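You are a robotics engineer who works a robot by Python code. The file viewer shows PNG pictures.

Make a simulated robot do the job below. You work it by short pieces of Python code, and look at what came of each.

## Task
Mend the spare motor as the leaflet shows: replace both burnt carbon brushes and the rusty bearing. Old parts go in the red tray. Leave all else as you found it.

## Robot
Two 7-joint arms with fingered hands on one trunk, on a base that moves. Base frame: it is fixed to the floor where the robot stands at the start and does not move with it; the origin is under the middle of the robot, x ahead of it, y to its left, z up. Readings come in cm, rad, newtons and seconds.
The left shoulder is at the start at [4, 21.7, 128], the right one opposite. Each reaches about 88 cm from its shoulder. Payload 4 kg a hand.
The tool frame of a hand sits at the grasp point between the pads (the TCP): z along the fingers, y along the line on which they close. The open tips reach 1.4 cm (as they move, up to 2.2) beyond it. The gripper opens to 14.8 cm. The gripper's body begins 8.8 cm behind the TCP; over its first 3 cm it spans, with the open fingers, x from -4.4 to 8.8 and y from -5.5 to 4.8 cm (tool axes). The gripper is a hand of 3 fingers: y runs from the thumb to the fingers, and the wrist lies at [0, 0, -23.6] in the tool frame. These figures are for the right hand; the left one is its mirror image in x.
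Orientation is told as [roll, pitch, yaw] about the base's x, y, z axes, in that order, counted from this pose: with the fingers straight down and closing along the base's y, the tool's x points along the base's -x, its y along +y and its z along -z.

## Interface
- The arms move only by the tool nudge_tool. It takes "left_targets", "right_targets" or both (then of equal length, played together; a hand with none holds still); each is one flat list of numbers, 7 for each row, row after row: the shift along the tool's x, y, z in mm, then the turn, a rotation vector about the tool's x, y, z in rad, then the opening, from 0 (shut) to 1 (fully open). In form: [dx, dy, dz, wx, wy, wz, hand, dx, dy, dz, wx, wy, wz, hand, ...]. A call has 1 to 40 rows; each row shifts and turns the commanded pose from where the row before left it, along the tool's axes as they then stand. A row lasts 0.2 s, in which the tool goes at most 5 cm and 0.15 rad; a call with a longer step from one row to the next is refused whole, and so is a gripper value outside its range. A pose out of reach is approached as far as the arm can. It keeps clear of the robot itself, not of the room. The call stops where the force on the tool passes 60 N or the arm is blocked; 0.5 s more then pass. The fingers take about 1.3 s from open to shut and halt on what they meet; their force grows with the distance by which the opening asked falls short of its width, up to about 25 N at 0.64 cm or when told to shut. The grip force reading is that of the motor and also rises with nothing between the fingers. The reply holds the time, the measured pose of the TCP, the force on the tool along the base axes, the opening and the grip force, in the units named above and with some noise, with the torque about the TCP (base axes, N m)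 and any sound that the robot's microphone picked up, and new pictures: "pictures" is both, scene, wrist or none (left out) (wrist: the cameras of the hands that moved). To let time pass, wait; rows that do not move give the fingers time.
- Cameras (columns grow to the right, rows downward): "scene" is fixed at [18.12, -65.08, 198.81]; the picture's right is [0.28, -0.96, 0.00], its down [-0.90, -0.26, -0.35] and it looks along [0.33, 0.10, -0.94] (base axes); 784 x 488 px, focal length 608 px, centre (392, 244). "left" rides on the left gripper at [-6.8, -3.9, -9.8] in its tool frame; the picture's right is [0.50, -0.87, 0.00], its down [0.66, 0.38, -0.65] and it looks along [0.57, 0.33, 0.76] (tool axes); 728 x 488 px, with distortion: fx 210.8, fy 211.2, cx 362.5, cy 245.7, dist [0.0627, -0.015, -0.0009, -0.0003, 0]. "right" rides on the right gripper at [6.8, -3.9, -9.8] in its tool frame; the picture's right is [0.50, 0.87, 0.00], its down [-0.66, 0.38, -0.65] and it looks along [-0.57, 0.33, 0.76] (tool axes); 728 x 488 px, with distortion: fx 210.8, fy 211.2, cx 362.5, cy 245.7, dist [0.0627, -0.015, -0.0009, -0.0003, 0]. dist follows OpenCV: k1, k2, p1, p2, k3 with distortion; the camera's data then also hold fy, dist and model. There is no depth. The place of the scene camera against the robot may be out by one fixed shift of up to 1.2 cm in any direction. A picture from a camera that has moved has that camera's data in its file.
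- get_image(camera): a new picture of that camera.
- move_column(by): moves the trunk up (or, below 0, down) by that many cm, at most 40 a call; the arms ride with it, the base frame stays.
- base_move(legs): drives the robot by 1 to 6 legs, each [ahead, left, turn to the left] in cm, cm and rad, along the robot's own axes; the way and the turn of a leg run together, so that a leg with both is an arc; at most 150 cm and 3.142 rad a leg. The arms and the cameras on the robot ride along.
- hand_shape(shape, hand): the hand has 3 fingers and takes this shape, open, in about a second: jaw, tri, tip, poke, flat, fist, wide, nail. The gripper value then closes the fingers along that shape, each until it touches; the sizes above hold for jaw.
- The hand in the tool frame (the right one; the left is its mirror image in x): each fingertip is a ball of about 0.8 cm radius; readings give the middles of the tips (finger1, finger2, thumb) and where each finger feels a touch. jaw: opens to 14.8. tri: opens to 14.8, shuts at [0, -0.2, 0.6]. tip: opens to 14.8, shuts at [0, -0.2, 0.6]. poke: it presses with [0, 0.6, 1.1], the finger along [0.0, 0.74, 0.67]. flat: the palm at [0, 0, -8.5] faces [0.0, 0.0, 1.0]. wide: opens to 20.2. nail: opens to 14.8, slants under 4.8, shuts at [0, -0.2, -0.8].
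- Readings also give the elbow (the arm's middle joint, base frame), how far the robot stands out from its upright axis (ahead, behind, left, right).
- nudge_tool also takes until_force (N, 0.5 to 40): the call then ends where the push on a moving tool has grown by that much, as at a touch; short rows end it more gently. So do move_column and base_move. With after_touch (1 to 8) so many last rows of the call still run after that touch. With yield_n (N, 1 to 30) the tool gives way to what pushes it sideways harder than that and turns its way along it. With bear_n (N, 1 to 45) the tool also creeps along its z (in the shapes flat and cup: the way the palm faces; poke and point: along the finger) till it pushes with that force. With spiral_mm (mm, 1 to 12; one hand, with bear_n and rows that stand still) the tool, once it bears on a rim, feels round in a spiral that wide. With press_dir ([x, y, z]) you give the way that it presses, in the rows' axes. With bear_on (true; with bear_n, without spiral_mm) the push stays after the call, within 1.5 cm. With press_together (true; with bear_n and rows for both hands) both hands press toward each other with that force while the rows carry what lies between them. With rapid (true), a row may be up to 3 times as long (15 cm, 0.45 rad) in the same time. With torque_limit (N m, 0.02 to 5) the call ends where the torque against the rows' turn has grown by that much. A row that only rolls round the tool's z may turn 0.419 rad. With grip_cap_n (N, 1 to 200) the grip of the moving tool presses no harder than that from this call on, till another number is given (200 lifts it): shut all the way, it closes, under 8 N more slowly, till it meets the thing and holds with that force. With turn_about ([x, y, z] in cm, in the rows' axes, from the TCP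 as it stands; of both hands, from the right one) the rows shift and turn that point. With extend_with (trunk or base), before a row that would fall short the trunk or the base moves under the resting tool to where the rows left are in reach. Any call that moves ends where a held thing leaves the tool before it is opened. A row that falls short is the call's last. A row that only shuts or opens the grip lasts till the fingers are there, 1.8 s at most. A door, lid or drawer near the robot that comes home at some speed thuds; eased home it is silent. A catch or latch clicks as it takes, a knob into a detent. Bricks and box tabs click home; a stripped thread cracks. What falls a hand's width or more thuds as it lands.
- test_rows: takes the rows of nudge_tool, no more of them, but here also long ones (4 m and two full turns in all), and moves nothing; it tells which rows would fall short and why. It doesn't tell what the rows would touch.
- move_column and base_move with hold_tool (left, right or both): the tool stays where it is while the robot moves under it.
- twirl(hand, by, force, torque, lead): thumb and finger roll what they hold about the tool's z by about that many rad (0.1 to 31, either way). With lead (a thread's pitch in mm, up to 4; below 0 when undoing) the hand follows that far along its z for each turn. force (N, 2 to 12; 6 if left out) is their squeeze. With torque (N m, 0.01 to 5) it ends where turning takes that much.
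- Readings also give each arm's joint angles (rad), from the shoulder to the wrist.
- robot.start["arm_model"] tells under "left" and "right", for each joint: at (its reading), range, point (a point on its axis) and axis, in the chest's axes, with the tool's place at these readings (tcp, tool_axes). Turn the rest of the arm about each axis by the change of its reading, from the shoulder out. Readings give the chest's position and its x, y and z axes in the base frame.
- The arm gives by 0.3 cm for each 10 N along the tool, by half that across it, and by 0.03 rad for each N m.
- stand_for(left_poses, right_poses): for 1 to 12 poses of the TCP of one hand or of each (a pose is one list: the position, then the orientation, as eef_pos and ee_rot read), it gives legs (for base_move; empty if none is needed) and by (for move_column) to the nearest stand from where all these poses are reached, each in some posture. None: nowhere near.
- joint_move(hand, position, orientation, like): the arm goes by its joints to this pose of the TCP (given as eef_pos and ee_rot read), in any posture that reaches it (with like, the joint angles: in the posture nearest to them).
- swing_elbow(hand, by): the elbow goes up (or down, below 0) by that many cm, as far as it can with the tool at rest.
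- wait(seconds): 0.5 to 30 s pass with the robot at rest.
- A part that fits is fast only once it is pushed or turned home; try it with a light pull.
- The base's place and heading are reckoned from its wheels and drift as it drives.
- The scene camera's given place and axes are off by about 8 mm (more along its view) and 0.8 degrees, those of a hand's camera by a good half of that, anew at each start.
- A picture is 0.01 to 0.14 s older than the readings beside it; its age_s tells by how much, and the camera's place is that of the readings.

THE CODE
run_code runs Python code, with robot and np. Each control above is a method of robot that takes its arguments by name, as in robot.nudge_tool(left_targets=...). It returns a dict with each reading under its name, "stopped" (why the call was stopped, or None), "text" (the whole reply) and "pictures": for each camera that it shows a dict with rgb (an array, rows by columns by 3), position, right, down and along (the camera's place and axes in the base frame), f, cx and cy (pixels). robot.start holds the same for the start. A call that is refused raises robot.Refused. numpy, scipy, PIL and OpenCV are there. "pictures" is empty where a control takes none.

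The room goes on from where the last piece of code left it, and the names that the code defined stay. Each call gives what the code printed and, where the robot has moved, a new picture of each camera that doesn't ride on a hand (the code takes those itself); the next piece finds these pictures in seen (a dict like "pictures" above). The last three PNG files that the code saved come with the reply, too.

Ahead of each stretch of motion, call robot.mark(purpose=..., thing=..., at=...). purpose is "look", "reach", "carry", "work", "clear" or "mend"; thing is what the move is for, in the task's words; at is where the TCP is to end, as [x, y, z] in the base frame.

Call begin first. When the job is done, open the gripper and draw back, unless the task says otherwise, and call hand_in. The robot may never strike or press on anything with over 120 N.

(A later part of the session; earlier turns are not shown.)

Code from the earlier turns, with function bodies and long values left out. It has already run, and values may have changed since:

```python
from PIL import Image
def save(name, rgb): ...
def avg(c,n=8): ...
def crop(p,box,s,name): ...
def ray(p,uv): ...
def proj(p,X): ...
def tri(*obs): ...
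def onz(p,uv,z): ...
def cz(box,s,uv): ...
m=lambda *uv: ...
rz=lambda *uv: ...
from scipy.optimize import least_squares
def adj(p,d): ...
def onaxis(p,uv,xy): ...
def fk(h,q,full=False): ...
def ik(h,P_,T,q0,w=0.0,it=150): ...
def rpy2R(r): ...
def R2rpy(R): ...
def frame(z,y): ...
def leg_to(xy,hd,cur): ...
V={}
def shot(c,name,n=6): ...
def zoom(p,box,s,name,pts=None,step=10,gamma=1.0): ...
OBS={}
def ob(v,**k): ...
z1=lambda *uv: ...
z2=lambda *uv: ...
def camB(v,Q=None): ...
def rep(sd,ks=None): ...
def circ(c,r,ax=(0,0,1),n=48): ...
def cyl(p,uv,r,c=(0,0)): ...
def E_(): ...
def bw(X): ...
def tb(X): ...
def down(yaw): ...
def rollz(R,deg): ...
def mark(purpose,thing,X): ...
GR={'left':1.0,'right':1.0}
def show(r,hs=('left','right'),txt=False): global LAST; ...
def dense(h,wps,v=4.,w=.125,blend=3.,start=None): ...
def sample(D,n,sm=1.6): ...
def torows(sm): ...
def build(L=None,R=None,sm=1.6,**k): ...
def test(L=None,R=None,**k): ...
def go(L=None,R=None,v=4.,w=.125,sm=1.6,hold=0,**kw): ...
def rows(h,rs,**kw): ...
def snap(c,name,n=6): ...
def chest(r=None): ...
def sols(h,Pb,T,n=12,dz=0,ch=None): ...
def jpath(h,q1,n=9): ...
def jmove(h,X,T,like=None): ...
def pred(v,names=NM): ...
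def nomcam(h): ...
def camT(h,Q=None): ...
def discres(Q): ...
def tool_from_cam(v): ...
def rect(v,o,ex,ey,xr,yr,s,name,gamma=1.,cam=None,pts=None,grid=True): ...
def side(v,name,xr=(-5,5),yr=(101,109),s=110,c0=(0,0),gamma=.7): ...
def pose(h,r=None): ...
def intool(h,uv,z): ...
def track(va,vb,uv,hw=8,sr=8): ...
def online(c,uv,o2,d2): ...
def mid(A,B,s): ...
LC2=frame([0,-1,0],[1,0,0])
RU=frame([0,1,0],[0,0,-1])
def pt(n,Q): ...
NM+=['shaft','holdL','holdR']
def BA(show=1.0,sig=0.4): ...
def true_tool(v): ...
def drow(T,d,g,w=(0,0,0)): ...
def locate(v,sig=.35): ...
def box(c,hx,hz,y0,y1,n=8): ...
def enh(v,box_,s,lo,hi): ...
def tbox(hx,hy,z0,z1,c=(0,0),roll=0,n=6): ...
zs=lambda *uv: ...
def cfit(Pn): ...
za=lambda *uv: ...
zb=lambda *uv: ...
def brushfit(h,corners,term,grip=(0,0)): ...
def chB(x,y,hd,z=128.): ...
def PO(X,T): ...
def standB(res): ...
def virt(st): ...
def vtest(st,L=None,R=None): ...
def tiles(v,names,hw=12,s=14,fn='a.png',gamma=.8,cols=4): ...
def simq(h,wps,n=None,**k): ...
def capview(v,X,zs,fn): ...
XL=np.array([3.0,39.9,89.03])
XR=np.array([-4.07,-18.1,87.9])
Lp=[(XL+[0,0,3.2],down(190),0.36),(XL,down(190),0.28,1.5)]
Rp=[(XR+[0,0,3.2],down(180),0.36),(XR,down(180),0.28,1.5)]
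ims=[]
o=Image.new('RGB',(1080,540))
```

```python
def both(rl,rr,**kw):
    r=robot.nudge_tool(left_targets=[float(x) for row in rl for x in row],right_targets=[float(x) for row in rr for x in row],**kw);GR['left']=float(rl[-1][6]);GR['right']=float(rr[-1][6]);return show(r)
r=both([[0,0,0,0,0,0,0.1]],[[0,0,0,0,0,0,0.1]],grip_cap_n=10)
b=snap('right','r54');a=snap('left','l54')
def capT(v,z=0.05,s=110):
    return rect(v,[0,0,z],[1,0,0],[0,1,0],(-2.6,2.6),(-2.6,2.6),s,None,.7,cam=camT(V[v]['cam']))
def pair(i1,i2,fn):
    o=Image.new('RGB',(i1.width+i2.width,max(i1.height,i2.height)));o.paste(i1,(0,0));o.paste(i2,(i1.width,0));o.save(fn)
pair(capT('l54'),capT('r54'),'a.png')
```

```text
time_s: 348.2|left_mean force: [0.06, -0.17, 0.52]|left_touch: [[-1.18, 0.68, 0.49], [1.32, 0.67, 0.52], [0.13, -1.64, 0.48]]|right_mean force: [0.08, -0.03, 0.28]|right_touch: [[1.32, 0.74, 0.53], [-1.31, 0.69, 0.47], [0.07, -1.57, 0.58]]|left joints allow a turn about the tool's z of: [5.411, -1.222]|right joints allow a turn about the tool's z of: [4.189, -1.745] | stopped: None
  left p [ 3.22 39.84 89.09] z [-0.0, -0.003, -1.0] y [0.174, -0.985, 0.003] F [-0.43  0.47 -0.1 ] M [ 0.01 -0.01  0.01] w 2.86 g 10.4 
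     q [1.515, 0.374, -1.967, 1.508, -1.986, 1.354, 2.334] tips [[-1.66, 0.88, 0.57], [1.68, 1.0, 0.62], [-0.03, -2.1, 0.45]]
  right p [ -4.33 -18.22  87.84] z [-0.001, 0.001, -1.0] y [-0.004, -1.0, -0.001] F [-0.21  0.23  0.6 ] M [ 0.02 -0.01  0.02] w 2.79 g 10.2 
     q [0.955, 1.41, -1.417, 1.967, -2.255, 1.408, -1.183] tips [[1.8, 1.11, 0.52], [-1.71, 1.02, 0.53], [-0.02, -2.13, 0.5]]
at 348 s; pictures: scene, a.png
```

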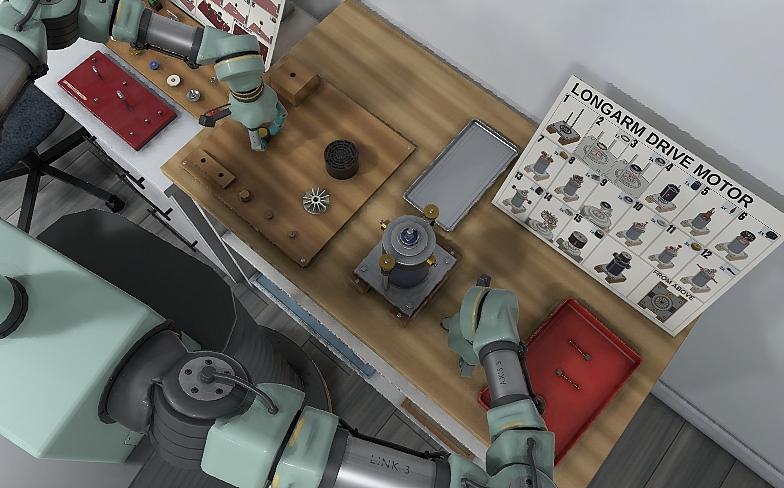

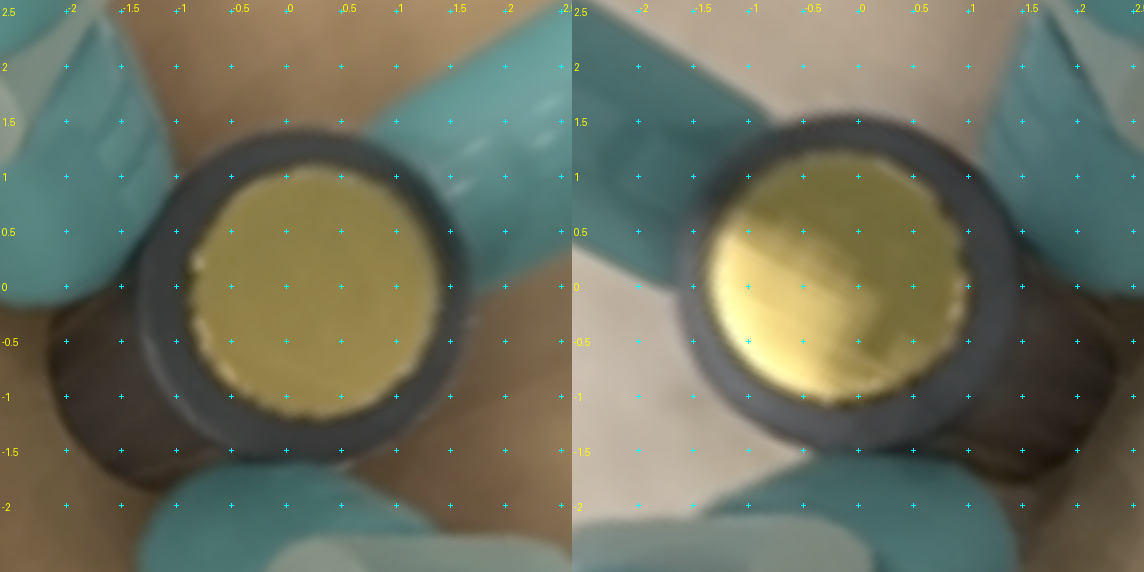

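```python
mark('carry','brush caps',[0,7.1,101.58])
Lp=[([3.1,39.6,92.5],down(190),0.1,2.5),([2,26,100],mid(down(190),LC2,.55),0.1),([0.1,14,101.6],LC2,0.1),([0.1,9.3,101.67],LC2,0.1,2)]
Rp=[([-4.2,-18.1,91.5],down(180),0.1,2.0),([-2.5,-17,99],mid(down(180),RU,.55),0.1),([0,-13,101.6],RU,0.1),([0,-9.5,101.55],RU,0.1,1.5)]
test(Lp,Rp)
a_,n=build(Lp,Rp)
for (p,T,q,el,e) in simq('left',Lp,n)[::3]:print(p.round(1),q,el.round(0),round(e,3))
for (p,T,q,el,e) in simq('right',Rp,n)[::3]:print(p.round(1),q,el.round(0),round(e,3))
```

```text
22 rows: every row is in reach
left fingertips at the last pose, as now bent (base frame): [[58.6, -52.5, 103.4], [58.7, -52.6, 100.0], [55.8, -51.2, 101.7]]
right fingertips at the last pose, as now bent (base frame): [[52.0, -69.0, 100.3], [48.8, -67.6, 100.4], [50.3, -68.3, 103.5]]
[ 3.2 39.9 89.1] [ 1.49  0.37 -1.94  1.49 -2.01  1.39  2.31] [-14.  59. 124.] 0.0
[ 3.  38.4 93.1] [ 1.5   0.39 -1.82  1.49 -1.97  1.51  2.27] [-14.  60. 124.] 0.0
[ 2.6 34.  95.6] [ 1.43  0.37 -1.66  1.33 -1.75  1.59  2.24] [-14.  59. 122.] 0.0
[ 2.3 29.5 98.1] [ 1.35  0.35 -1.53  1.22 -1.56  1.61  2.3 ] [-14.  58. 120.] 0.0
[  1.8  24.9 100.1] [ 1.23  0.35 -1.4   1.2  -1.36  1.52  2.47] [-15.  58. 116.] 0.0
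[  1.1  20.1 100.8] [ 1.09  0.35 -1.33  1.27 -1.13  1.28  2.65] [-17.  58. 112.] 0.0
[  0.3  15.2 101.4] [ 0.97  0.35 -1.36  1.37 -0.76  0.93  2.73] [-19.  57. 108.] 0.0
[  0.1   9.9 101.7] [ 1.02  0.26 -1.53  1.37 -0.42  0.73  2.61] [-17.  54. 109.] 0.0
[ -4.1 -18.   87.9] [ 0.96  1.4  -1.42  1.94 -2.25  1.41 -1.19] [-24. -34. 123.] 0.0
[ -4.1 -18.1  91.3] [ 1.01  1.44 -1.38  1.98 -2.2   1.48 -1.26] [-25. -34. 124.] 0.0
[ -3.6 -17.7  94.2] [ 0.98  1.53 -1.32  1.85 -1.76  1.31 -1.53] [-28. -35. 126.] 0.0
[ -3.  -17.3  96.8] [ 0.93  1.55 -1.29  1.66 -1.32  1.31 -1.92] [-29. -36. 126.] 0.0
[ -2.3 -16.7  99.2] [ 0.85  1.51 -1.28  1.45 -0.98  1.46 -2.28] [-28. -35. 125.] 0.0
[ -1.2 -14.9 100.3] [ 0.73  1.4  -1.23  1.25 -0.78  1.69 -2.57] [-26. -34. 122.] 0.0
[ -0.2 -13.1 101.4] [ 0.57  1.25 -1.06  1.07 -0.74  1.96 -2.75] [-24. -32. 117.] 0.0
[  0.   -9.9 101.6] [ 0.44  1.21 -0.86  1.17 -0.73  1.85 -2.64] [-25. -32. 115.] 0.0
at 348 s; pictures: scene
```

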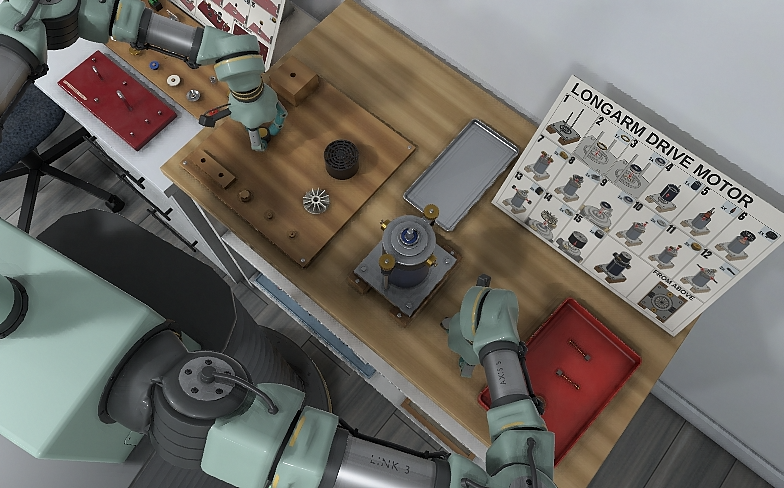

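```python
r=go(Lp,Rp)
b=snap('right','r55');a=snap('left','l55')
pair(capT('l55'),capT('r55'),'a.png')
zoom(a,(0,0,728,488),2,'b.png',pts=pred('l55',NM),step=50)
tiles('r55',['pBR','fBR','pFR','fBL','bBR','rodB','shaft','holdR'],fn='c.png')
```

```text
time_s: 353.1|left_touch: [[-1.21, 0.83, 0.49], [1.24, 0.78, 0.49], [0.11, -1.7, 0.5]]|right_touch: [[1.31, 0.6, 0.46], [-1.31, 0.72, 0.55], [0.09, -1.59, 0.49]]|left joints allow a turn about the tool's z of: [5.934, -1.396]|right joints allow a turn about the tool's z of: [6.109, -0.349] | stopped: None
  left p [  0.28   9.02 101.73] z [0.001, -1.0, -0.001] y [1.0, 0.001, 0.003] F [-0.12  0.27 -0.2 ] M [0.   0.02 0.  ] w 2.83 g 9.9 
     q [0.841, 0.22, -1.223, 1.388, -0.935, 0.829, 2.913] tips [[-1.74, 0.94, 0.43], [1.68, 1.0, 0.62], [-0.03, -2.1, 0.45]]
  right p [ -0.18  -9.77 101.15] z [-0.0, 1.0, 0.0] y [-0.002, 0.0, -1.0] F [0.55 0.25 0.1 ] M [ 0.03 -0.01  0.01] w 2.8 g 10.1 
     q [0.705, 1.278, -1.307, 1.215, -0.538, 1.805, -2.756] tips [[1.81, 1.05, 0.51], [-1.71, 1.02, 0.53], [-0.02, -2.13, 0.5]]
r55 {'pBR': (508, 198), 'fBR': (545, 179), 'pFR': (410, 276), 'fBL': (482, 137), 'bBR': (551, 3), 'rodB': (341, 69), 'shaft': (292, 130), 'holdR': (345, 189)}
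at 353 s; pictures: scene, a.png, b.png, c.png
```

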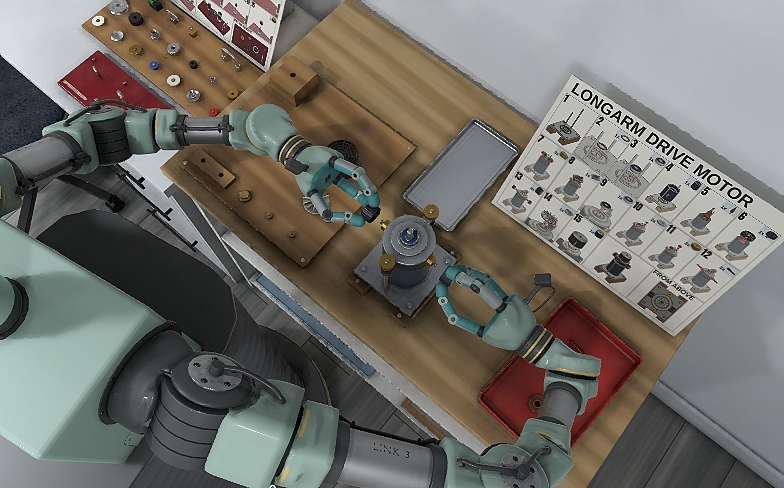

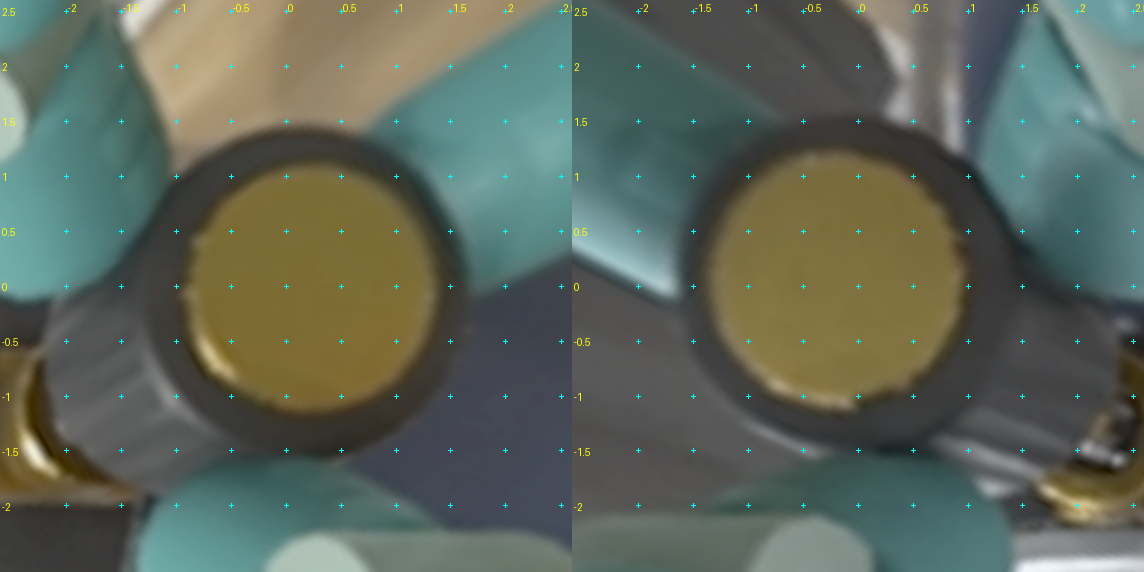

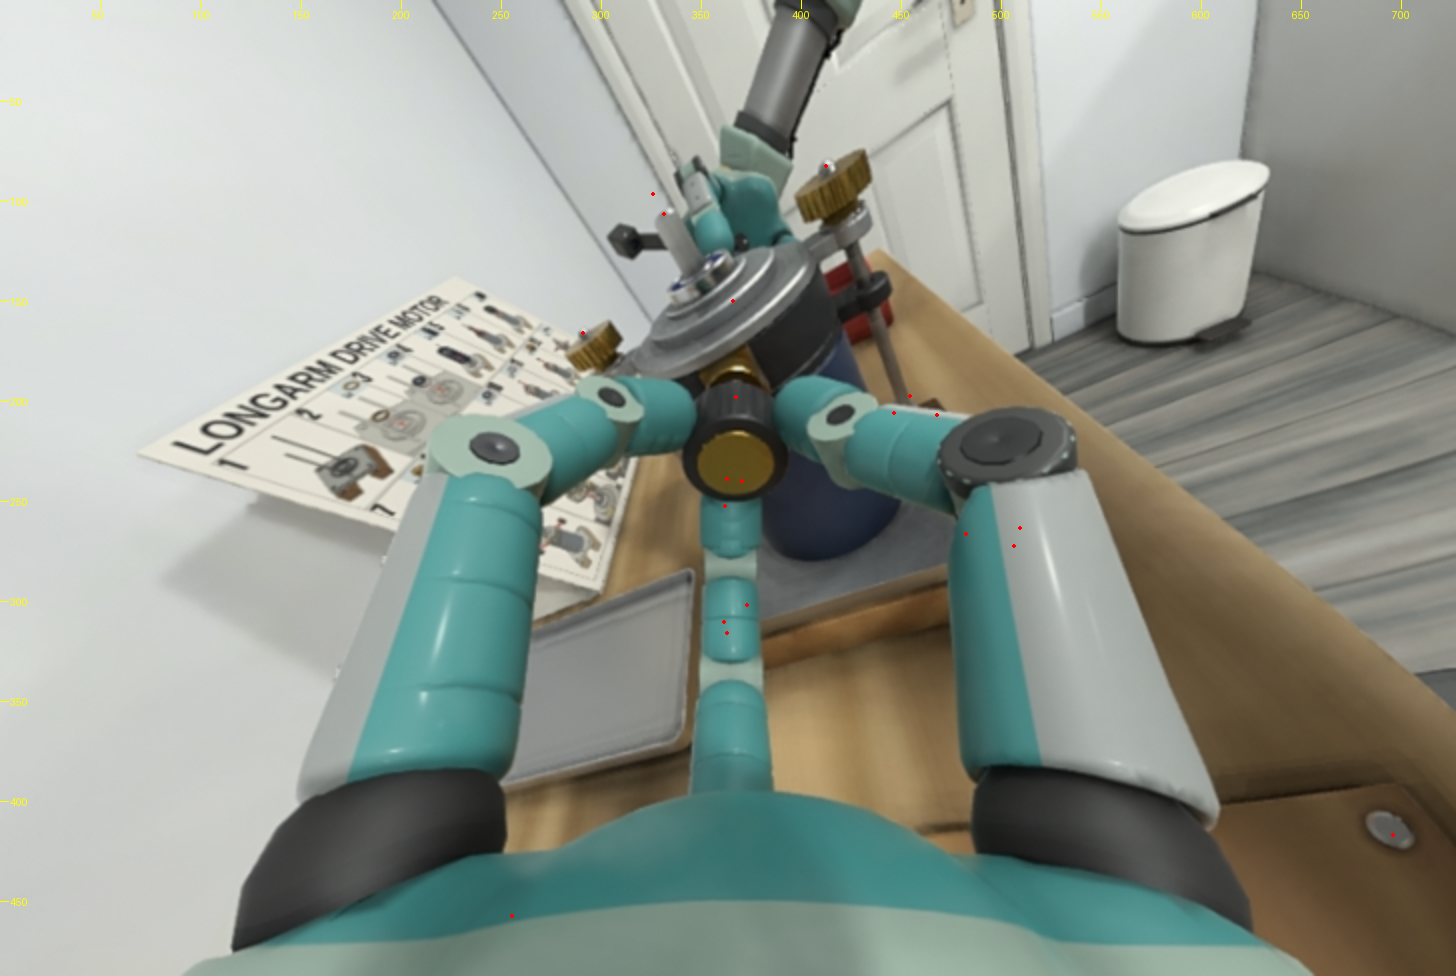

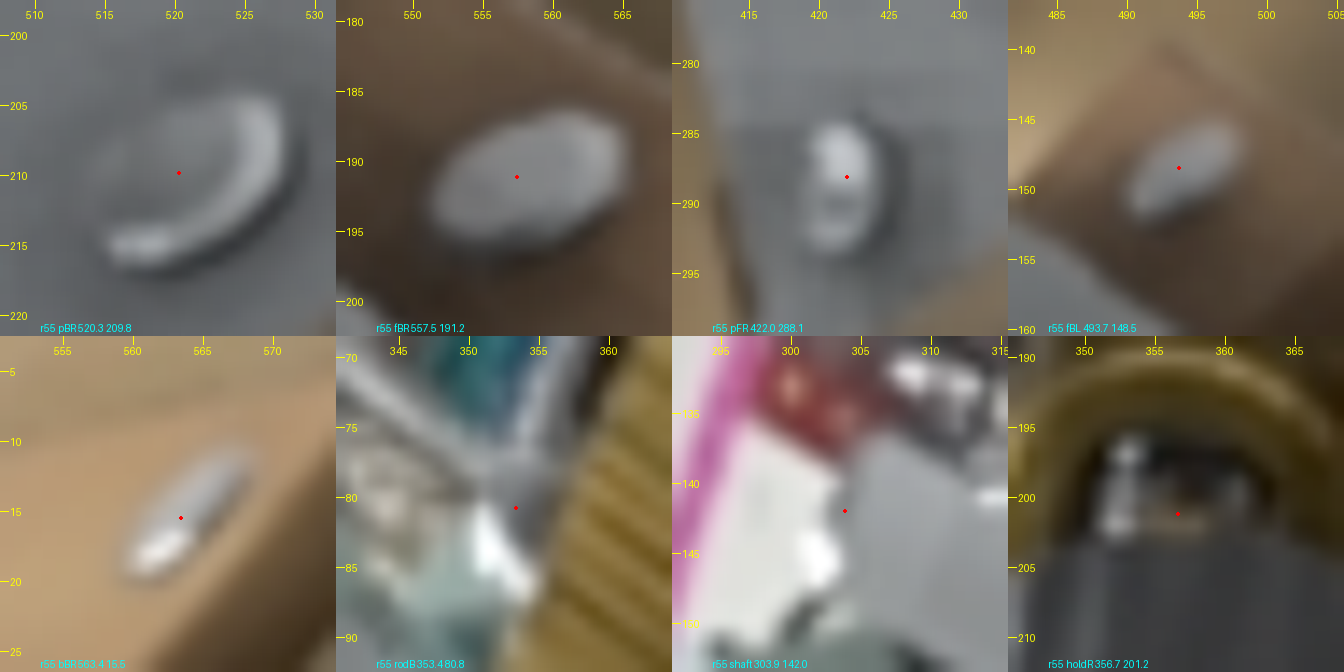

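```python
ob('r55',pBR=(520.1,209.6),fBR=(558.1,190.6),pFR=(421.3,288.8),fBL=(494.0,148.6),bBR=(563.9,15.2))
pR,TR=locate('r55')
tiles('l55',['rodF','rodB','shaft','bFR'],fn='a.png')
def cylpts(c0,ax,r,n=72):
    ax=np.array(ax,float);e1=np.cross(ax,[0.3,0.5,0.81]);e1/=np.linalg.norm(e1);e2=np.cross(ax,e1);t=np.linspace(0,2*np.pi,n,endpoint=False)
    return np.array(c0)+r*(np.cos(t)[:,None]*e1+np.sin(t)[:,None]*e2)
for v,h,c,fn,box in(('l55','left',(0.09,-0.12),'b.png',(327,168,407,258)),('r55','right',(0.0,-0.04),'c.png',(318,180,398,270))):
    sg=1 if h=='left' else -1
    P=np.r_[proj(camT(h),cylpts([*c,-0.05],[0,0,1],1.5)),proj(camT(h),cylpts([*c,1.85],[0,0,1],1.5)),proj(camB(v),cylpts([0,sg*5.26,101.58],[0,1,0],1.05,40))]
    zoom(V[v],box,11,fn,pts=P,gamma=.6)
```

```text
r55 n [-0.01  0.06 -0.1 ] [ 0.08 -0.08 -0.02] res [ 0.3  0.1 -0.2  0.4  0.3 -0.4 -0.2 -0.2 -0.1 -0.1] tool [ -0.15  -9.53 101.28]
l55 {'rodF': (400, 71), 'rodB': (279, 154), 'shaft': (320, 95), 'bFR': (684, 405)}
at 353 s; pictures: a.png, b.png, c.png
```

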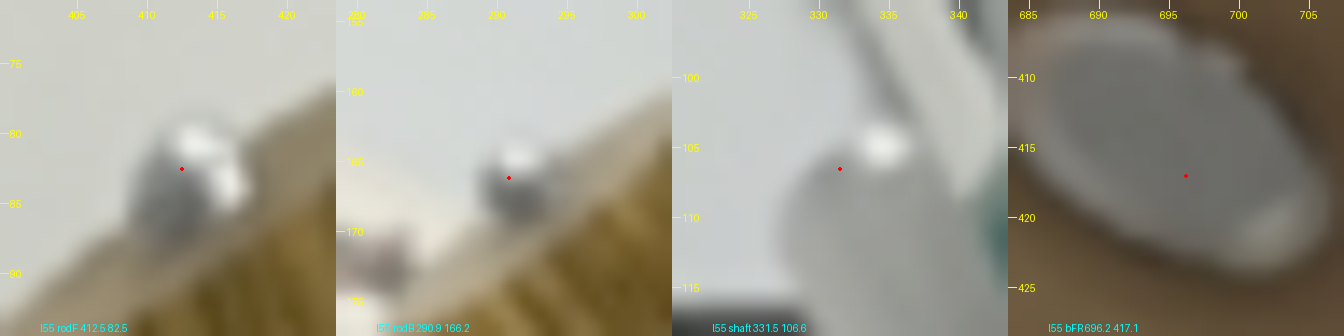

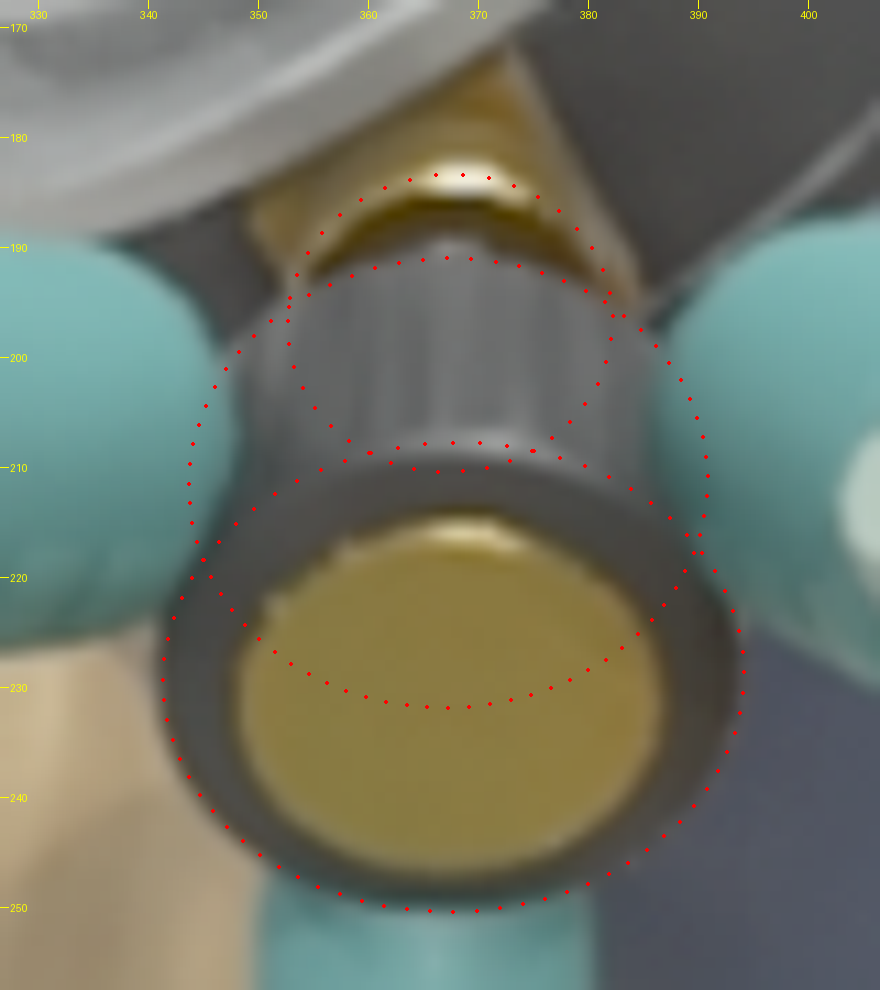

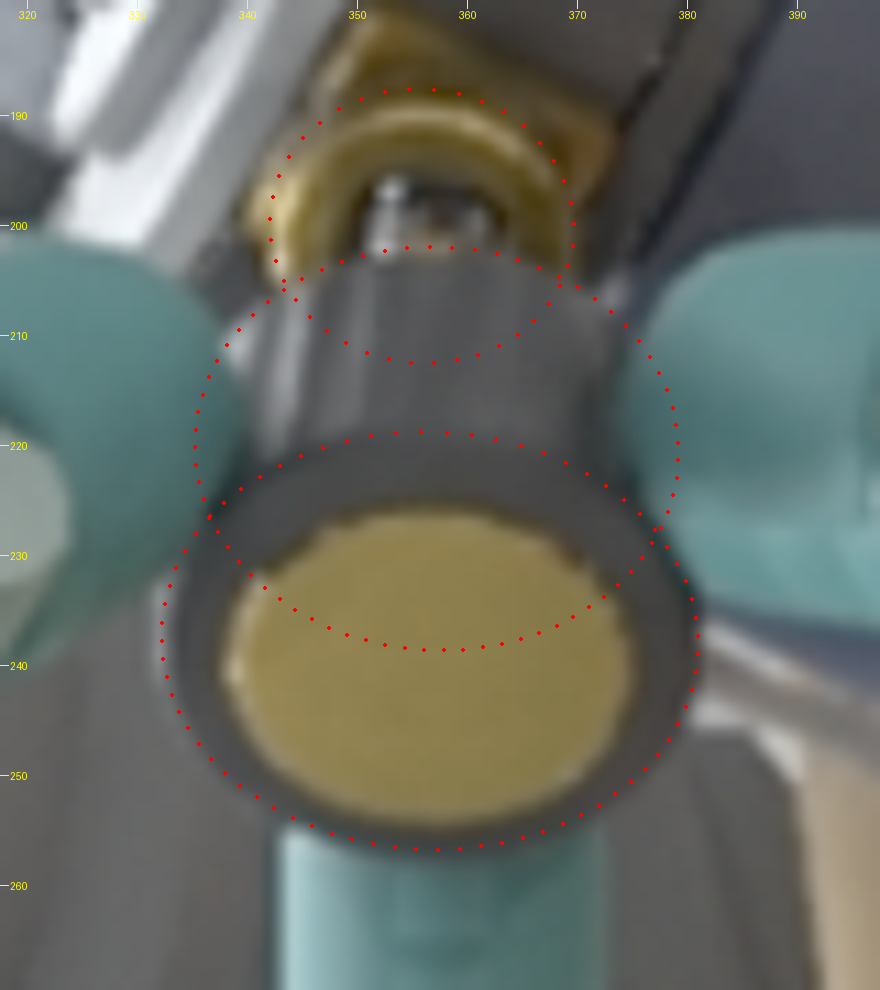

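```python
hR=np.ravel(pred('r55',['holdR']))+[0,1.0];hL=np.ravel(pred('l55',['holdL']))+[0.3,-0.7]
ob('r55',holdR=hR);pR,TR=locate('r55')
ob('l55',rodF=(412.6,82.2),rodB=(291.3,165.6),shaft=(332.0,106.3),bFR=(695.0,414.6),holdL=hL);pL,TL=locate('l55')
CAPT={'left':np.array([0.09,-0.12,1.85]),'right':np.array([0,-0.04,1.85])}
mL=pL+TL@CAPT['left'];mR=pR+TR@CAPT['right'];print(mL,TL[:,2],mR,TR[:,2])
```

```text
r55 n [ 0.02  0.05 -0.09] [ 0.1   0.01 -0.02] res [ 0.3  0.3 -0.3  0.6  0.5 -0.2 -0.2 -0.2 -0.2 -0.2  0.  -0.5] tool [ -0.12  -9.52 101.31]
l55 n [0.06 0.07 0.02] [ 0.04 -0.03 -0.01] res [ 0.  -0.   0.   0.1 -0.1 -0.1 -0.   0.1  0.  -0. ] tool [  0.18   9.27 101.71]
[  0.06   7.42 101.62] [-0. -1. -0.] [ -0.12  -7.67 101.35] [0. 1. 0.]
at 353 s; pictures: none, as the robot has not moved
```

```python
dL=np.array([0,5.6,101.58])-mL;dR=np.array([0,-5.6,101.58])-mR
def appr(T,d,g):
    lat=d*[1,0,1];ax=d*[0,1,0]
    return [drow(T,lat*.5+ax*.25,g),drow(T,lat*.5+ax*.25,g),drow(T,ax*.25,g),drow(T,ax*.25,g)]
r=both(appr(TL,dL,0.1),appr(TR,dR,0.1),until_force=3)
b=snap('right','r56');a=snap('left','l56')
tiles('r56',['pBR','fBR','pFR','fBL','bBR','rodB','shaft'],fn='a.png')
tiles('l56',['rodF','rodB','shaft'],fn='b.png')
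zoom(V['l56'],(327,168,407,258),7,'c.png',gamma=.6);i1=Image.open('c.png').copy();zoom(V['r56'],(318,180,398,270),7,'c.png',gamma=.6);pair(i1,Image.open('c.png').copy(),'c.png')
```

```text
time_s: 354.6|left_touch: [[-1.23, 0.83, 0.47], [1.29, 0.87, 0.53], [0.1, -1.67, 0.57]]|right_touch: [[1.26, 0.72, 0.52], [-1.3, 0.69, 0.5], [0.02, -1.59, 0.47]]|left joints allow a turn about the tool's z of: [5.934, -1.396]|right joints allow a turn about the tool's z of: [6.109, -0.349] | stopped: None
  left p [ -0.02   7.34 101.6 ] z [-0.0, -1.0, -0.002] y [1.0, -0.0, 0.004] F [-0.42 -0.3  -1.  ] M [-0.03 -0.    0.01] w 2.83 g 9.6 
     q [0.84, 0.182, -1.236, 1.365, -0.939, 0.805, 2.915] tips [[-1.74, 0.94, 0.43], [1.68, 1.0, 0.62], [-0.03, -2.1, 0.45]]
  right p [ -0.05  -7.7  101.78] z [-0.0, 1.0, -0.002] y [-0.002, -0.002, -1.0] F [ 0.86 -0.93 -0.7 ] M [ 0.04 -0.02  0.02] w 2.8 g 9.9 
     q [0.737, 1.281, -1.344, 1.288, -0.482, 1.705, -2.717] tips [[1.81, 1.05, 0.51], [-1.73, 1.01, 0.49], [-0.02, -2.13, 0.5]]
r56 {'pBR': (527, 215), 'fBR': (569, 196), 'pFR': (417, 293), 'fBL': (493, 145), 'bBR': (566, 4), 'rodB': (345, 76), 'shaft': (291, 140)}
l56 {'rodF': (400, 71), 'rodB': (269, 161), 'shaft': (312, 97)}
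at 355 s; pictures: scene, a.png, b.png, c.png
```

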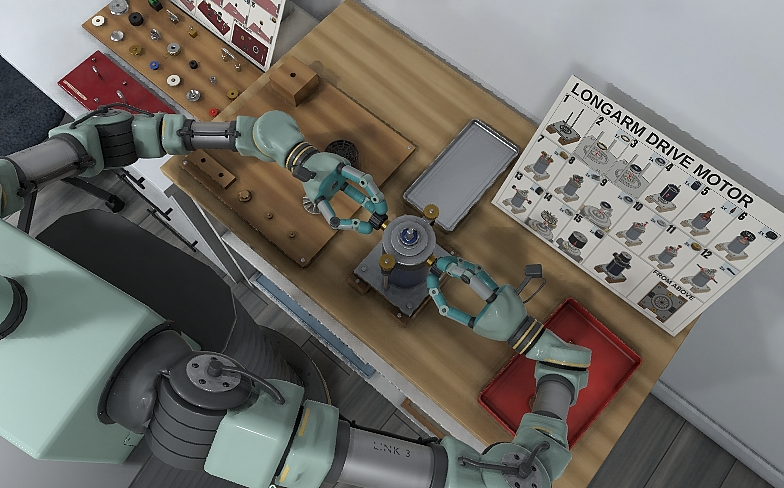

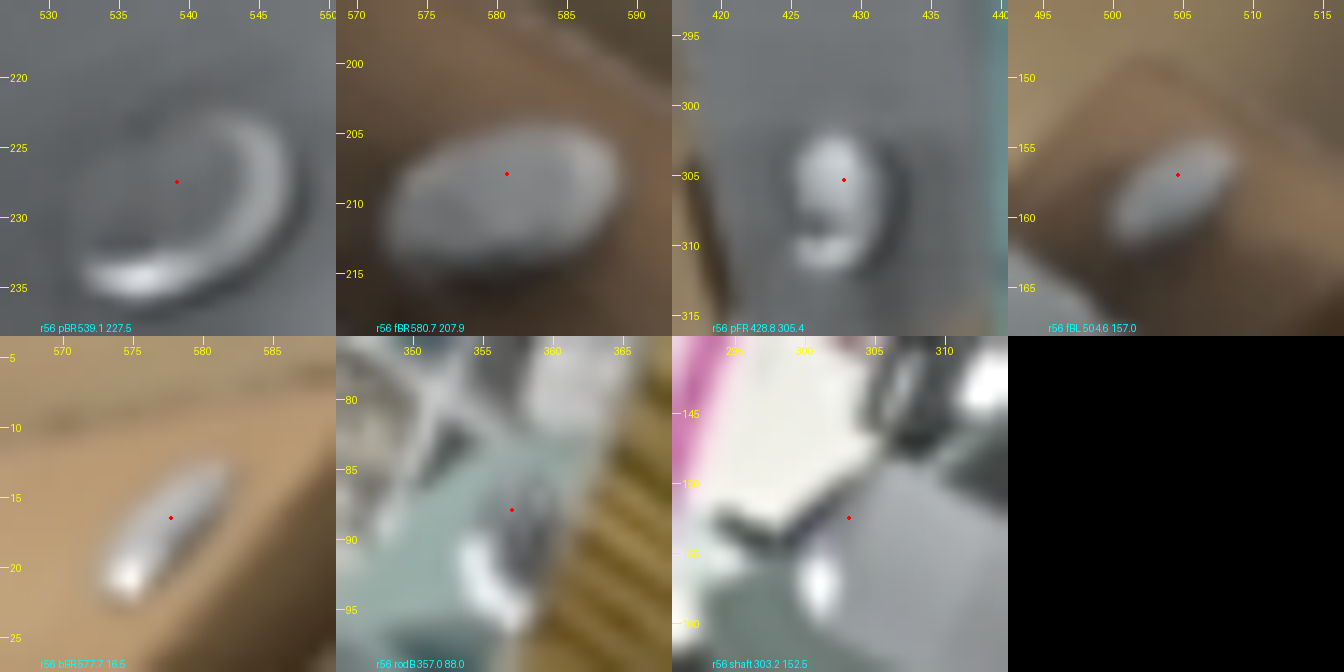

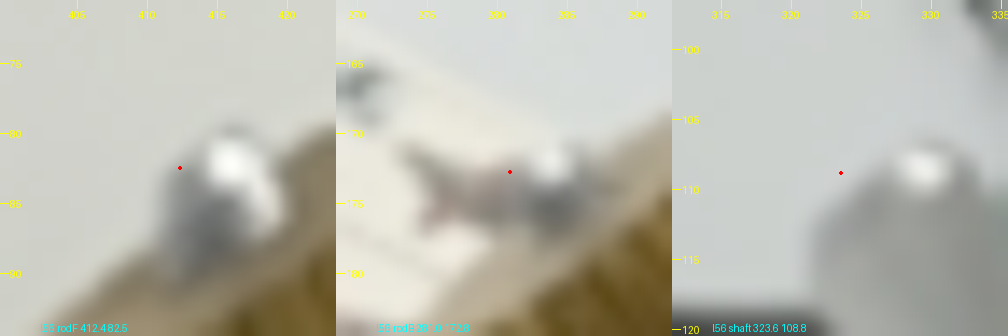

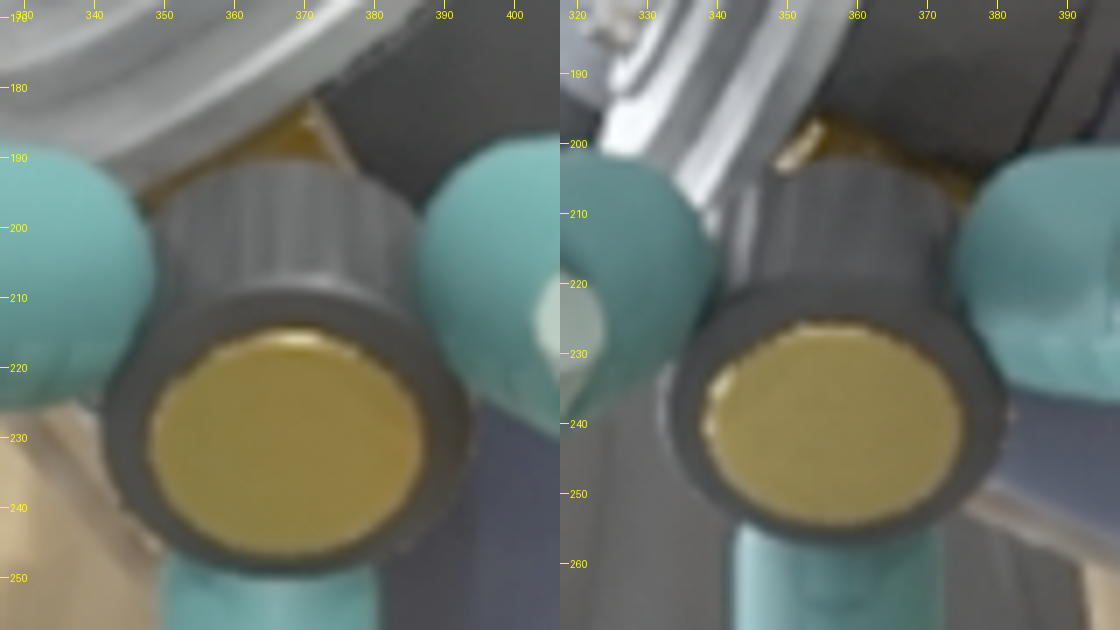

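```python
ob('r56',pBR=(539.4,228.5),fBR=(580.2,209.4),pFR=(428.1,306.9),fBL=(504.3,158.1),bBR=(577.4,17.2));pR,TR=locate('r56')
ob('l56',rodF=(414.95,82.9),rodB=(284.0,172.9),shaft=(326.9,109.8));pL,TL=locate('l56')
mL=pL+TL@CAPT['left'];mR=pR+TR@CAPT['right'];print(mL,TL[:,2],mR,TR[:,2])
for h in('left','right'):
    print(robot.test_rows(**{h+'_targets':[0,0,0,0,0,0.4,0.1]*14})['text'])
```

```text
r56 n [ 0.08  0.07 -0.03] [ 0.01 -0.04 -0.06] res [-0.5  0.3  0.4 -0.1  0.2 -0.3  0.  -0.2 -0.   0.2] tool [ -0.03  -7.51 101.7 ]
l56 n [0.12 0.02 0.1 ] [-0.12 -0.06  0.12] res [ 0.1  0.2 -0.1  0.2 -0.2 -0.3] tool [  0.07   7.48 101.57]
[ -0.05   5.63 101.48] [ 0. -1.  0.] [ -0.02  -5.66 101.74] [ 0.  1. -0.]
every row is in reach
left fingertips at the last pose, as now bent (base frame): [[58.7, -54.5, 102.3], [56.7, -53.7, 99.7], [55.4, -53.0, 103.0]]
every row is in reach
right fingertips at the last pose, as now bent (base frame): [[53.1, -67.3, 102.0], [50.6, -66.1, 99.8], [50.1, -65.9, 103.3]]
at 355 s; pictures: scene
```

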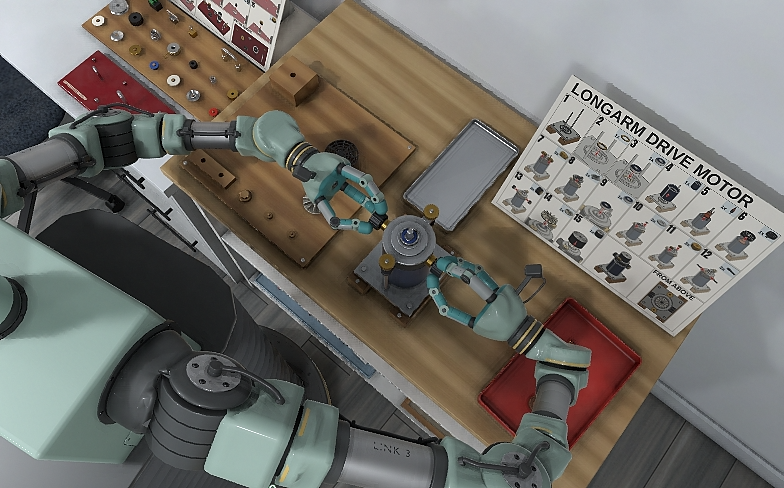

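```python
mark('work','brush caps',[0,6.5,101.58])
r=rows('left',[drow(TL,[0.04,-0.1,0.08],0.1)]+[drow(TL,[0,-0.15,0],0.1)]*6,until_force=2.5)
r=rows('right',[drow(TR,[0.02,0.1,-0.14],0.1)]+[drow(TR,[0,0.15,0],0.1)]*6,until_force=2.5)
b=snap('right','r57');a=snap('left','l57')
def capsview(vl,vr,fn='c.png'):
    zoom(V[vl],(327,168,407,258),7,fn,gamma=.6);i1=Image.open(fn).copy();zoom(V[vr],(318,180,398,270),7,fn,gamma=.6);pair(i1,Image.open(fn).copy(),fn)
capsview('l57','r57')
print(true_tool('l57')[0],true_tool('r57')[0])
```

```text
time_s: 356.3|left_touch: [[-1.25, 0.82, 0.49], [1.27, 0.81, 0.48], [0.08, -1.63, 0.49]]|right_touch: [[1.33, 0.71, 0.6], [-1.29, 0.7, 0.56], [-0.03, -1.64, 0.5]]|left joints allow a turn about the tool's z of: [5.934, -1.396] | stopped: None
  left p [ -0.01   6.36 101.63] z [0.002, -1.0, -0.002] y [1.0, 0.002, 0.004] F [-1.09  1.7   0.6 ] M [ 0.01  0.01 -0.01] w 2.83 g 9.8 
     q [0.843, 0.161, -1.241, 1.351, -0.939, 0.794, 2.92] tips [[-1.74, 0.94, 0.43], [1.68, 1.0, 0.62], [-0.03, -2.1, 0.45]]
time_s: 358.1|left_touch: [[-1.19, 0.77, 0.48], [1.32, 0.82, 0.51], [0.1, -1.67, 0.47]]|right_touch: [[1.39, 0.69, 0.55], [-1.33, 0.63, 0.52], [0.02, -1.61, 0.59]]|right joints allow a turn about the tool's z of: [6.109, -0.349] | stopped: None
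  right p [  0.11  -6.7  101.6 ] z [-0.0, 1.0, -0.002] y [-0.002, -0.002, -1.0] F [ 0.01 -0.76 -1.3 ] M [-0.03 -0.05 -0.02] w 2.8 g 10.0 
     q [0.735, 1.276, -1.34, 1.316, -0.464, 1.662, -2.698] tips [[1.81, 1.05, 0.51], [-1.73, 1.01, 0.49], [-0.02, -2.13, 0.5]]
[  0.11   6.5  101.58] [ -0.02  -6.59 101.73]
at 358 s; pictures: scene, c.png
```

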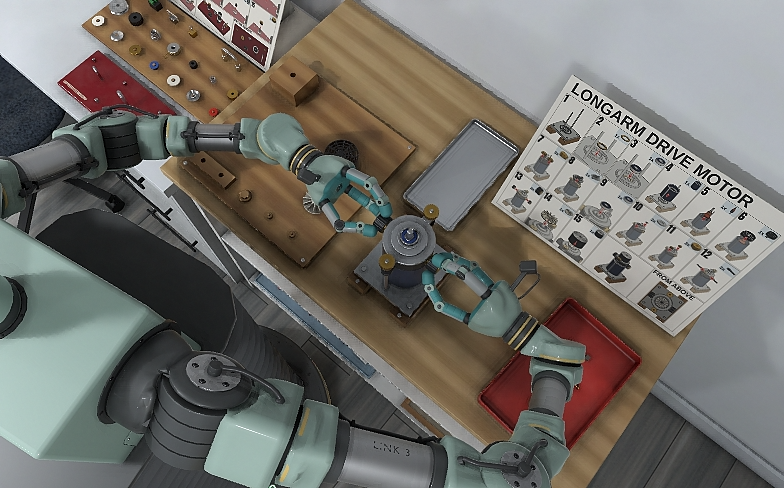

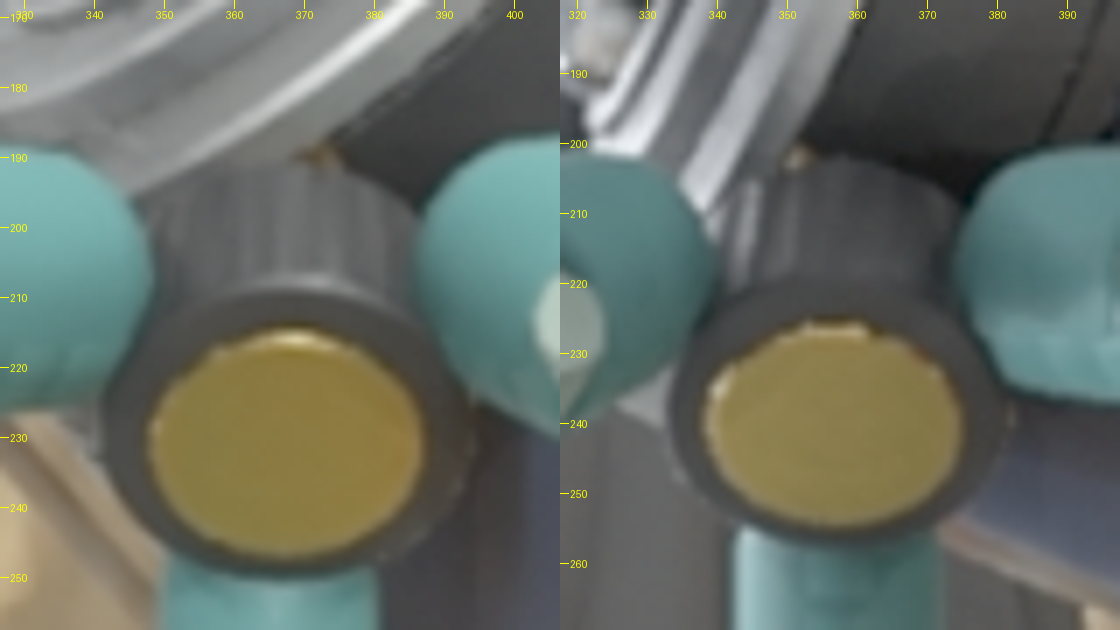

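```python
for h,uv in(('left',(367.3,231.2)),('right',(356.5,240.0))):
    c=camT(h)
    so=least_squares(lambda z:proj(c,np.r_[CAPT[h][:2],z])-uv,[0.]);print(h,so.x,so.fun)
print([(v,n,uv) for (v,n),uv in OBS.items() if n.startswith('cap')])
tiles('r57',['pBR','fBR','pFR','fBL','bBR'],fn='a.png')
tiles('l57',['rodF','rodB','shaft'],fn='b.png')
```

```text
left [-0.08] [ 0.39 -0.01]
right [-0.13] [0.1 0. ]
[('r2', 'capR', (360.77272727272725, 159.95454545454544)), ('r1', 'capR', (428.0, 259.0)), ('l10', 'capL', (366.07142857142856, 176.35714285714286)), ('r9', 'capR', (357.7857142857143, 206.07142857142858)), ('l11', 'capL', (364.3, 231.9)), ('r10', 'capR', (357.7, 240.1))]
r57 {'pBR': (536, 225), 'fBR': (580, 205), 'pFR': (419, 303), 'fBL': (497, 149), 'bBR': (572, 4)}
l57 {'rodF': (407, 72), 'rodB': (269, 166), 'shaft': (313, 100)}
at 358 s; pictures: a.png, b.png
```

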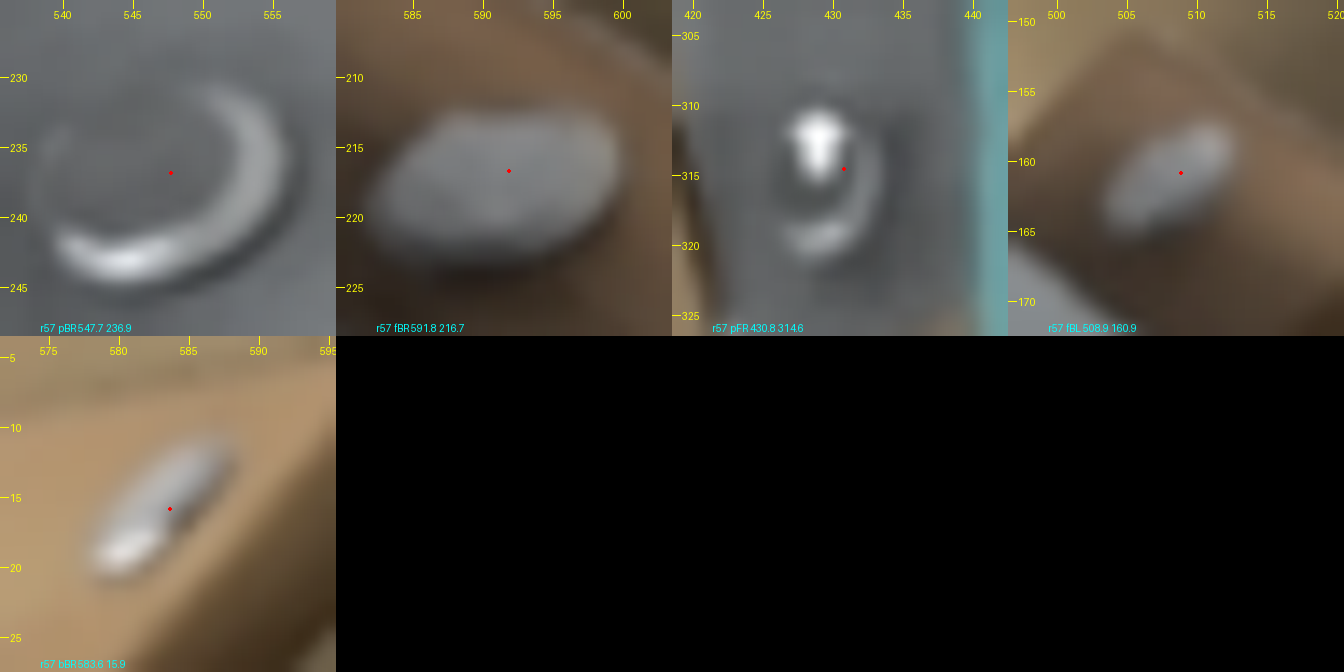

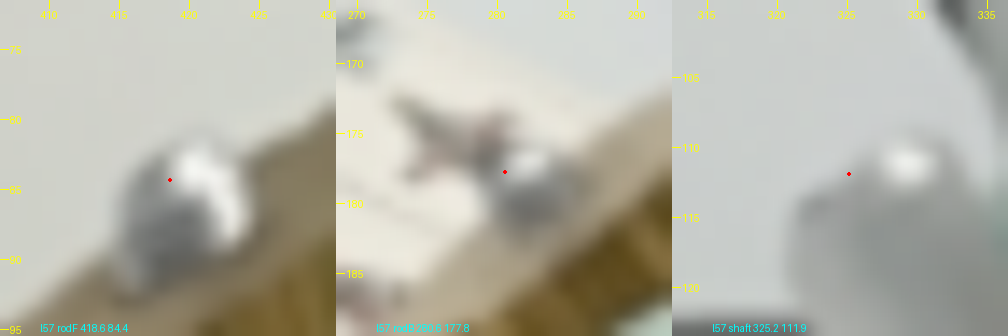

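```python
ob('r57',pBR=(547.5,237.0),fBR=(590.6,217.1),pFR=(429.4,315.7),fBL=(508.1,161.4),bBR=(583.1,15.7));pR,TR=locate('r57')
ob('l57',rodF=(419.3,84.6),rodB=(282.3,178.0),shaft=(326.6,112.7));pL,TL=locate('l57')
print('face L',pL+TL@[.09,-.12,-.1],'face R',pR+TR@[0,-.04,-.12])
print(true_tool('l11'),true_tool('r10'))
zoom(V['l11'],(300,140,440,270),4.5,'a.png',gamma=.6);i1=Image.open('a.png').copy();zoom(V['l57'],(300,140,440,270),4.5,'a.png',gamma=.6);pair(i1,Image.open('a.png').copy(),'a.png')
zoom(V['r10'],(290,150,430,280),4.5,'b.png',gamma=.6);i1=Image.open('b.png').copy();zoom(V['r57'],(290,150,430,280),4.5,'b.png',gamma=.6);pair(i1,Image.open('b.png').copy(),'b.png')
```

```text
r57 n [ 0.05  0.06 -0.1 ] [-0.03 -0.05 -0.04] res [-0.7  0.4  0.5  0.1  0.4 -0.5  0.  -0.3 -0.1  0.2] tool [  0.01  -6.52 101.62]
l57 n [0.05 0.05 0.05] [-0.09 -0.1   0.04] res [ 0.2  0.2 -0.2  0.  -0.1 -0.2] tool [  0.16   6.56 101.64]
face L [  0.04   6.66 101.55] face R [  0.01  -6.64 101.66]
(array([  0.  ,   6.28, 101.62]), array([[-1.,  0., -0.],
       [ 0., -0., -1.],
       [-0., -1.,  0.]])) (array([  0.1 ,  -6.15, 101.49]), array([[-0.5 ,  0.87, -0.  ],
       [-0.  ,  0.  ,  1.  ],
       [ 0.87,  0.5 , -0.  ]]))
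at 358 s; pictures: a.png, b.png
```

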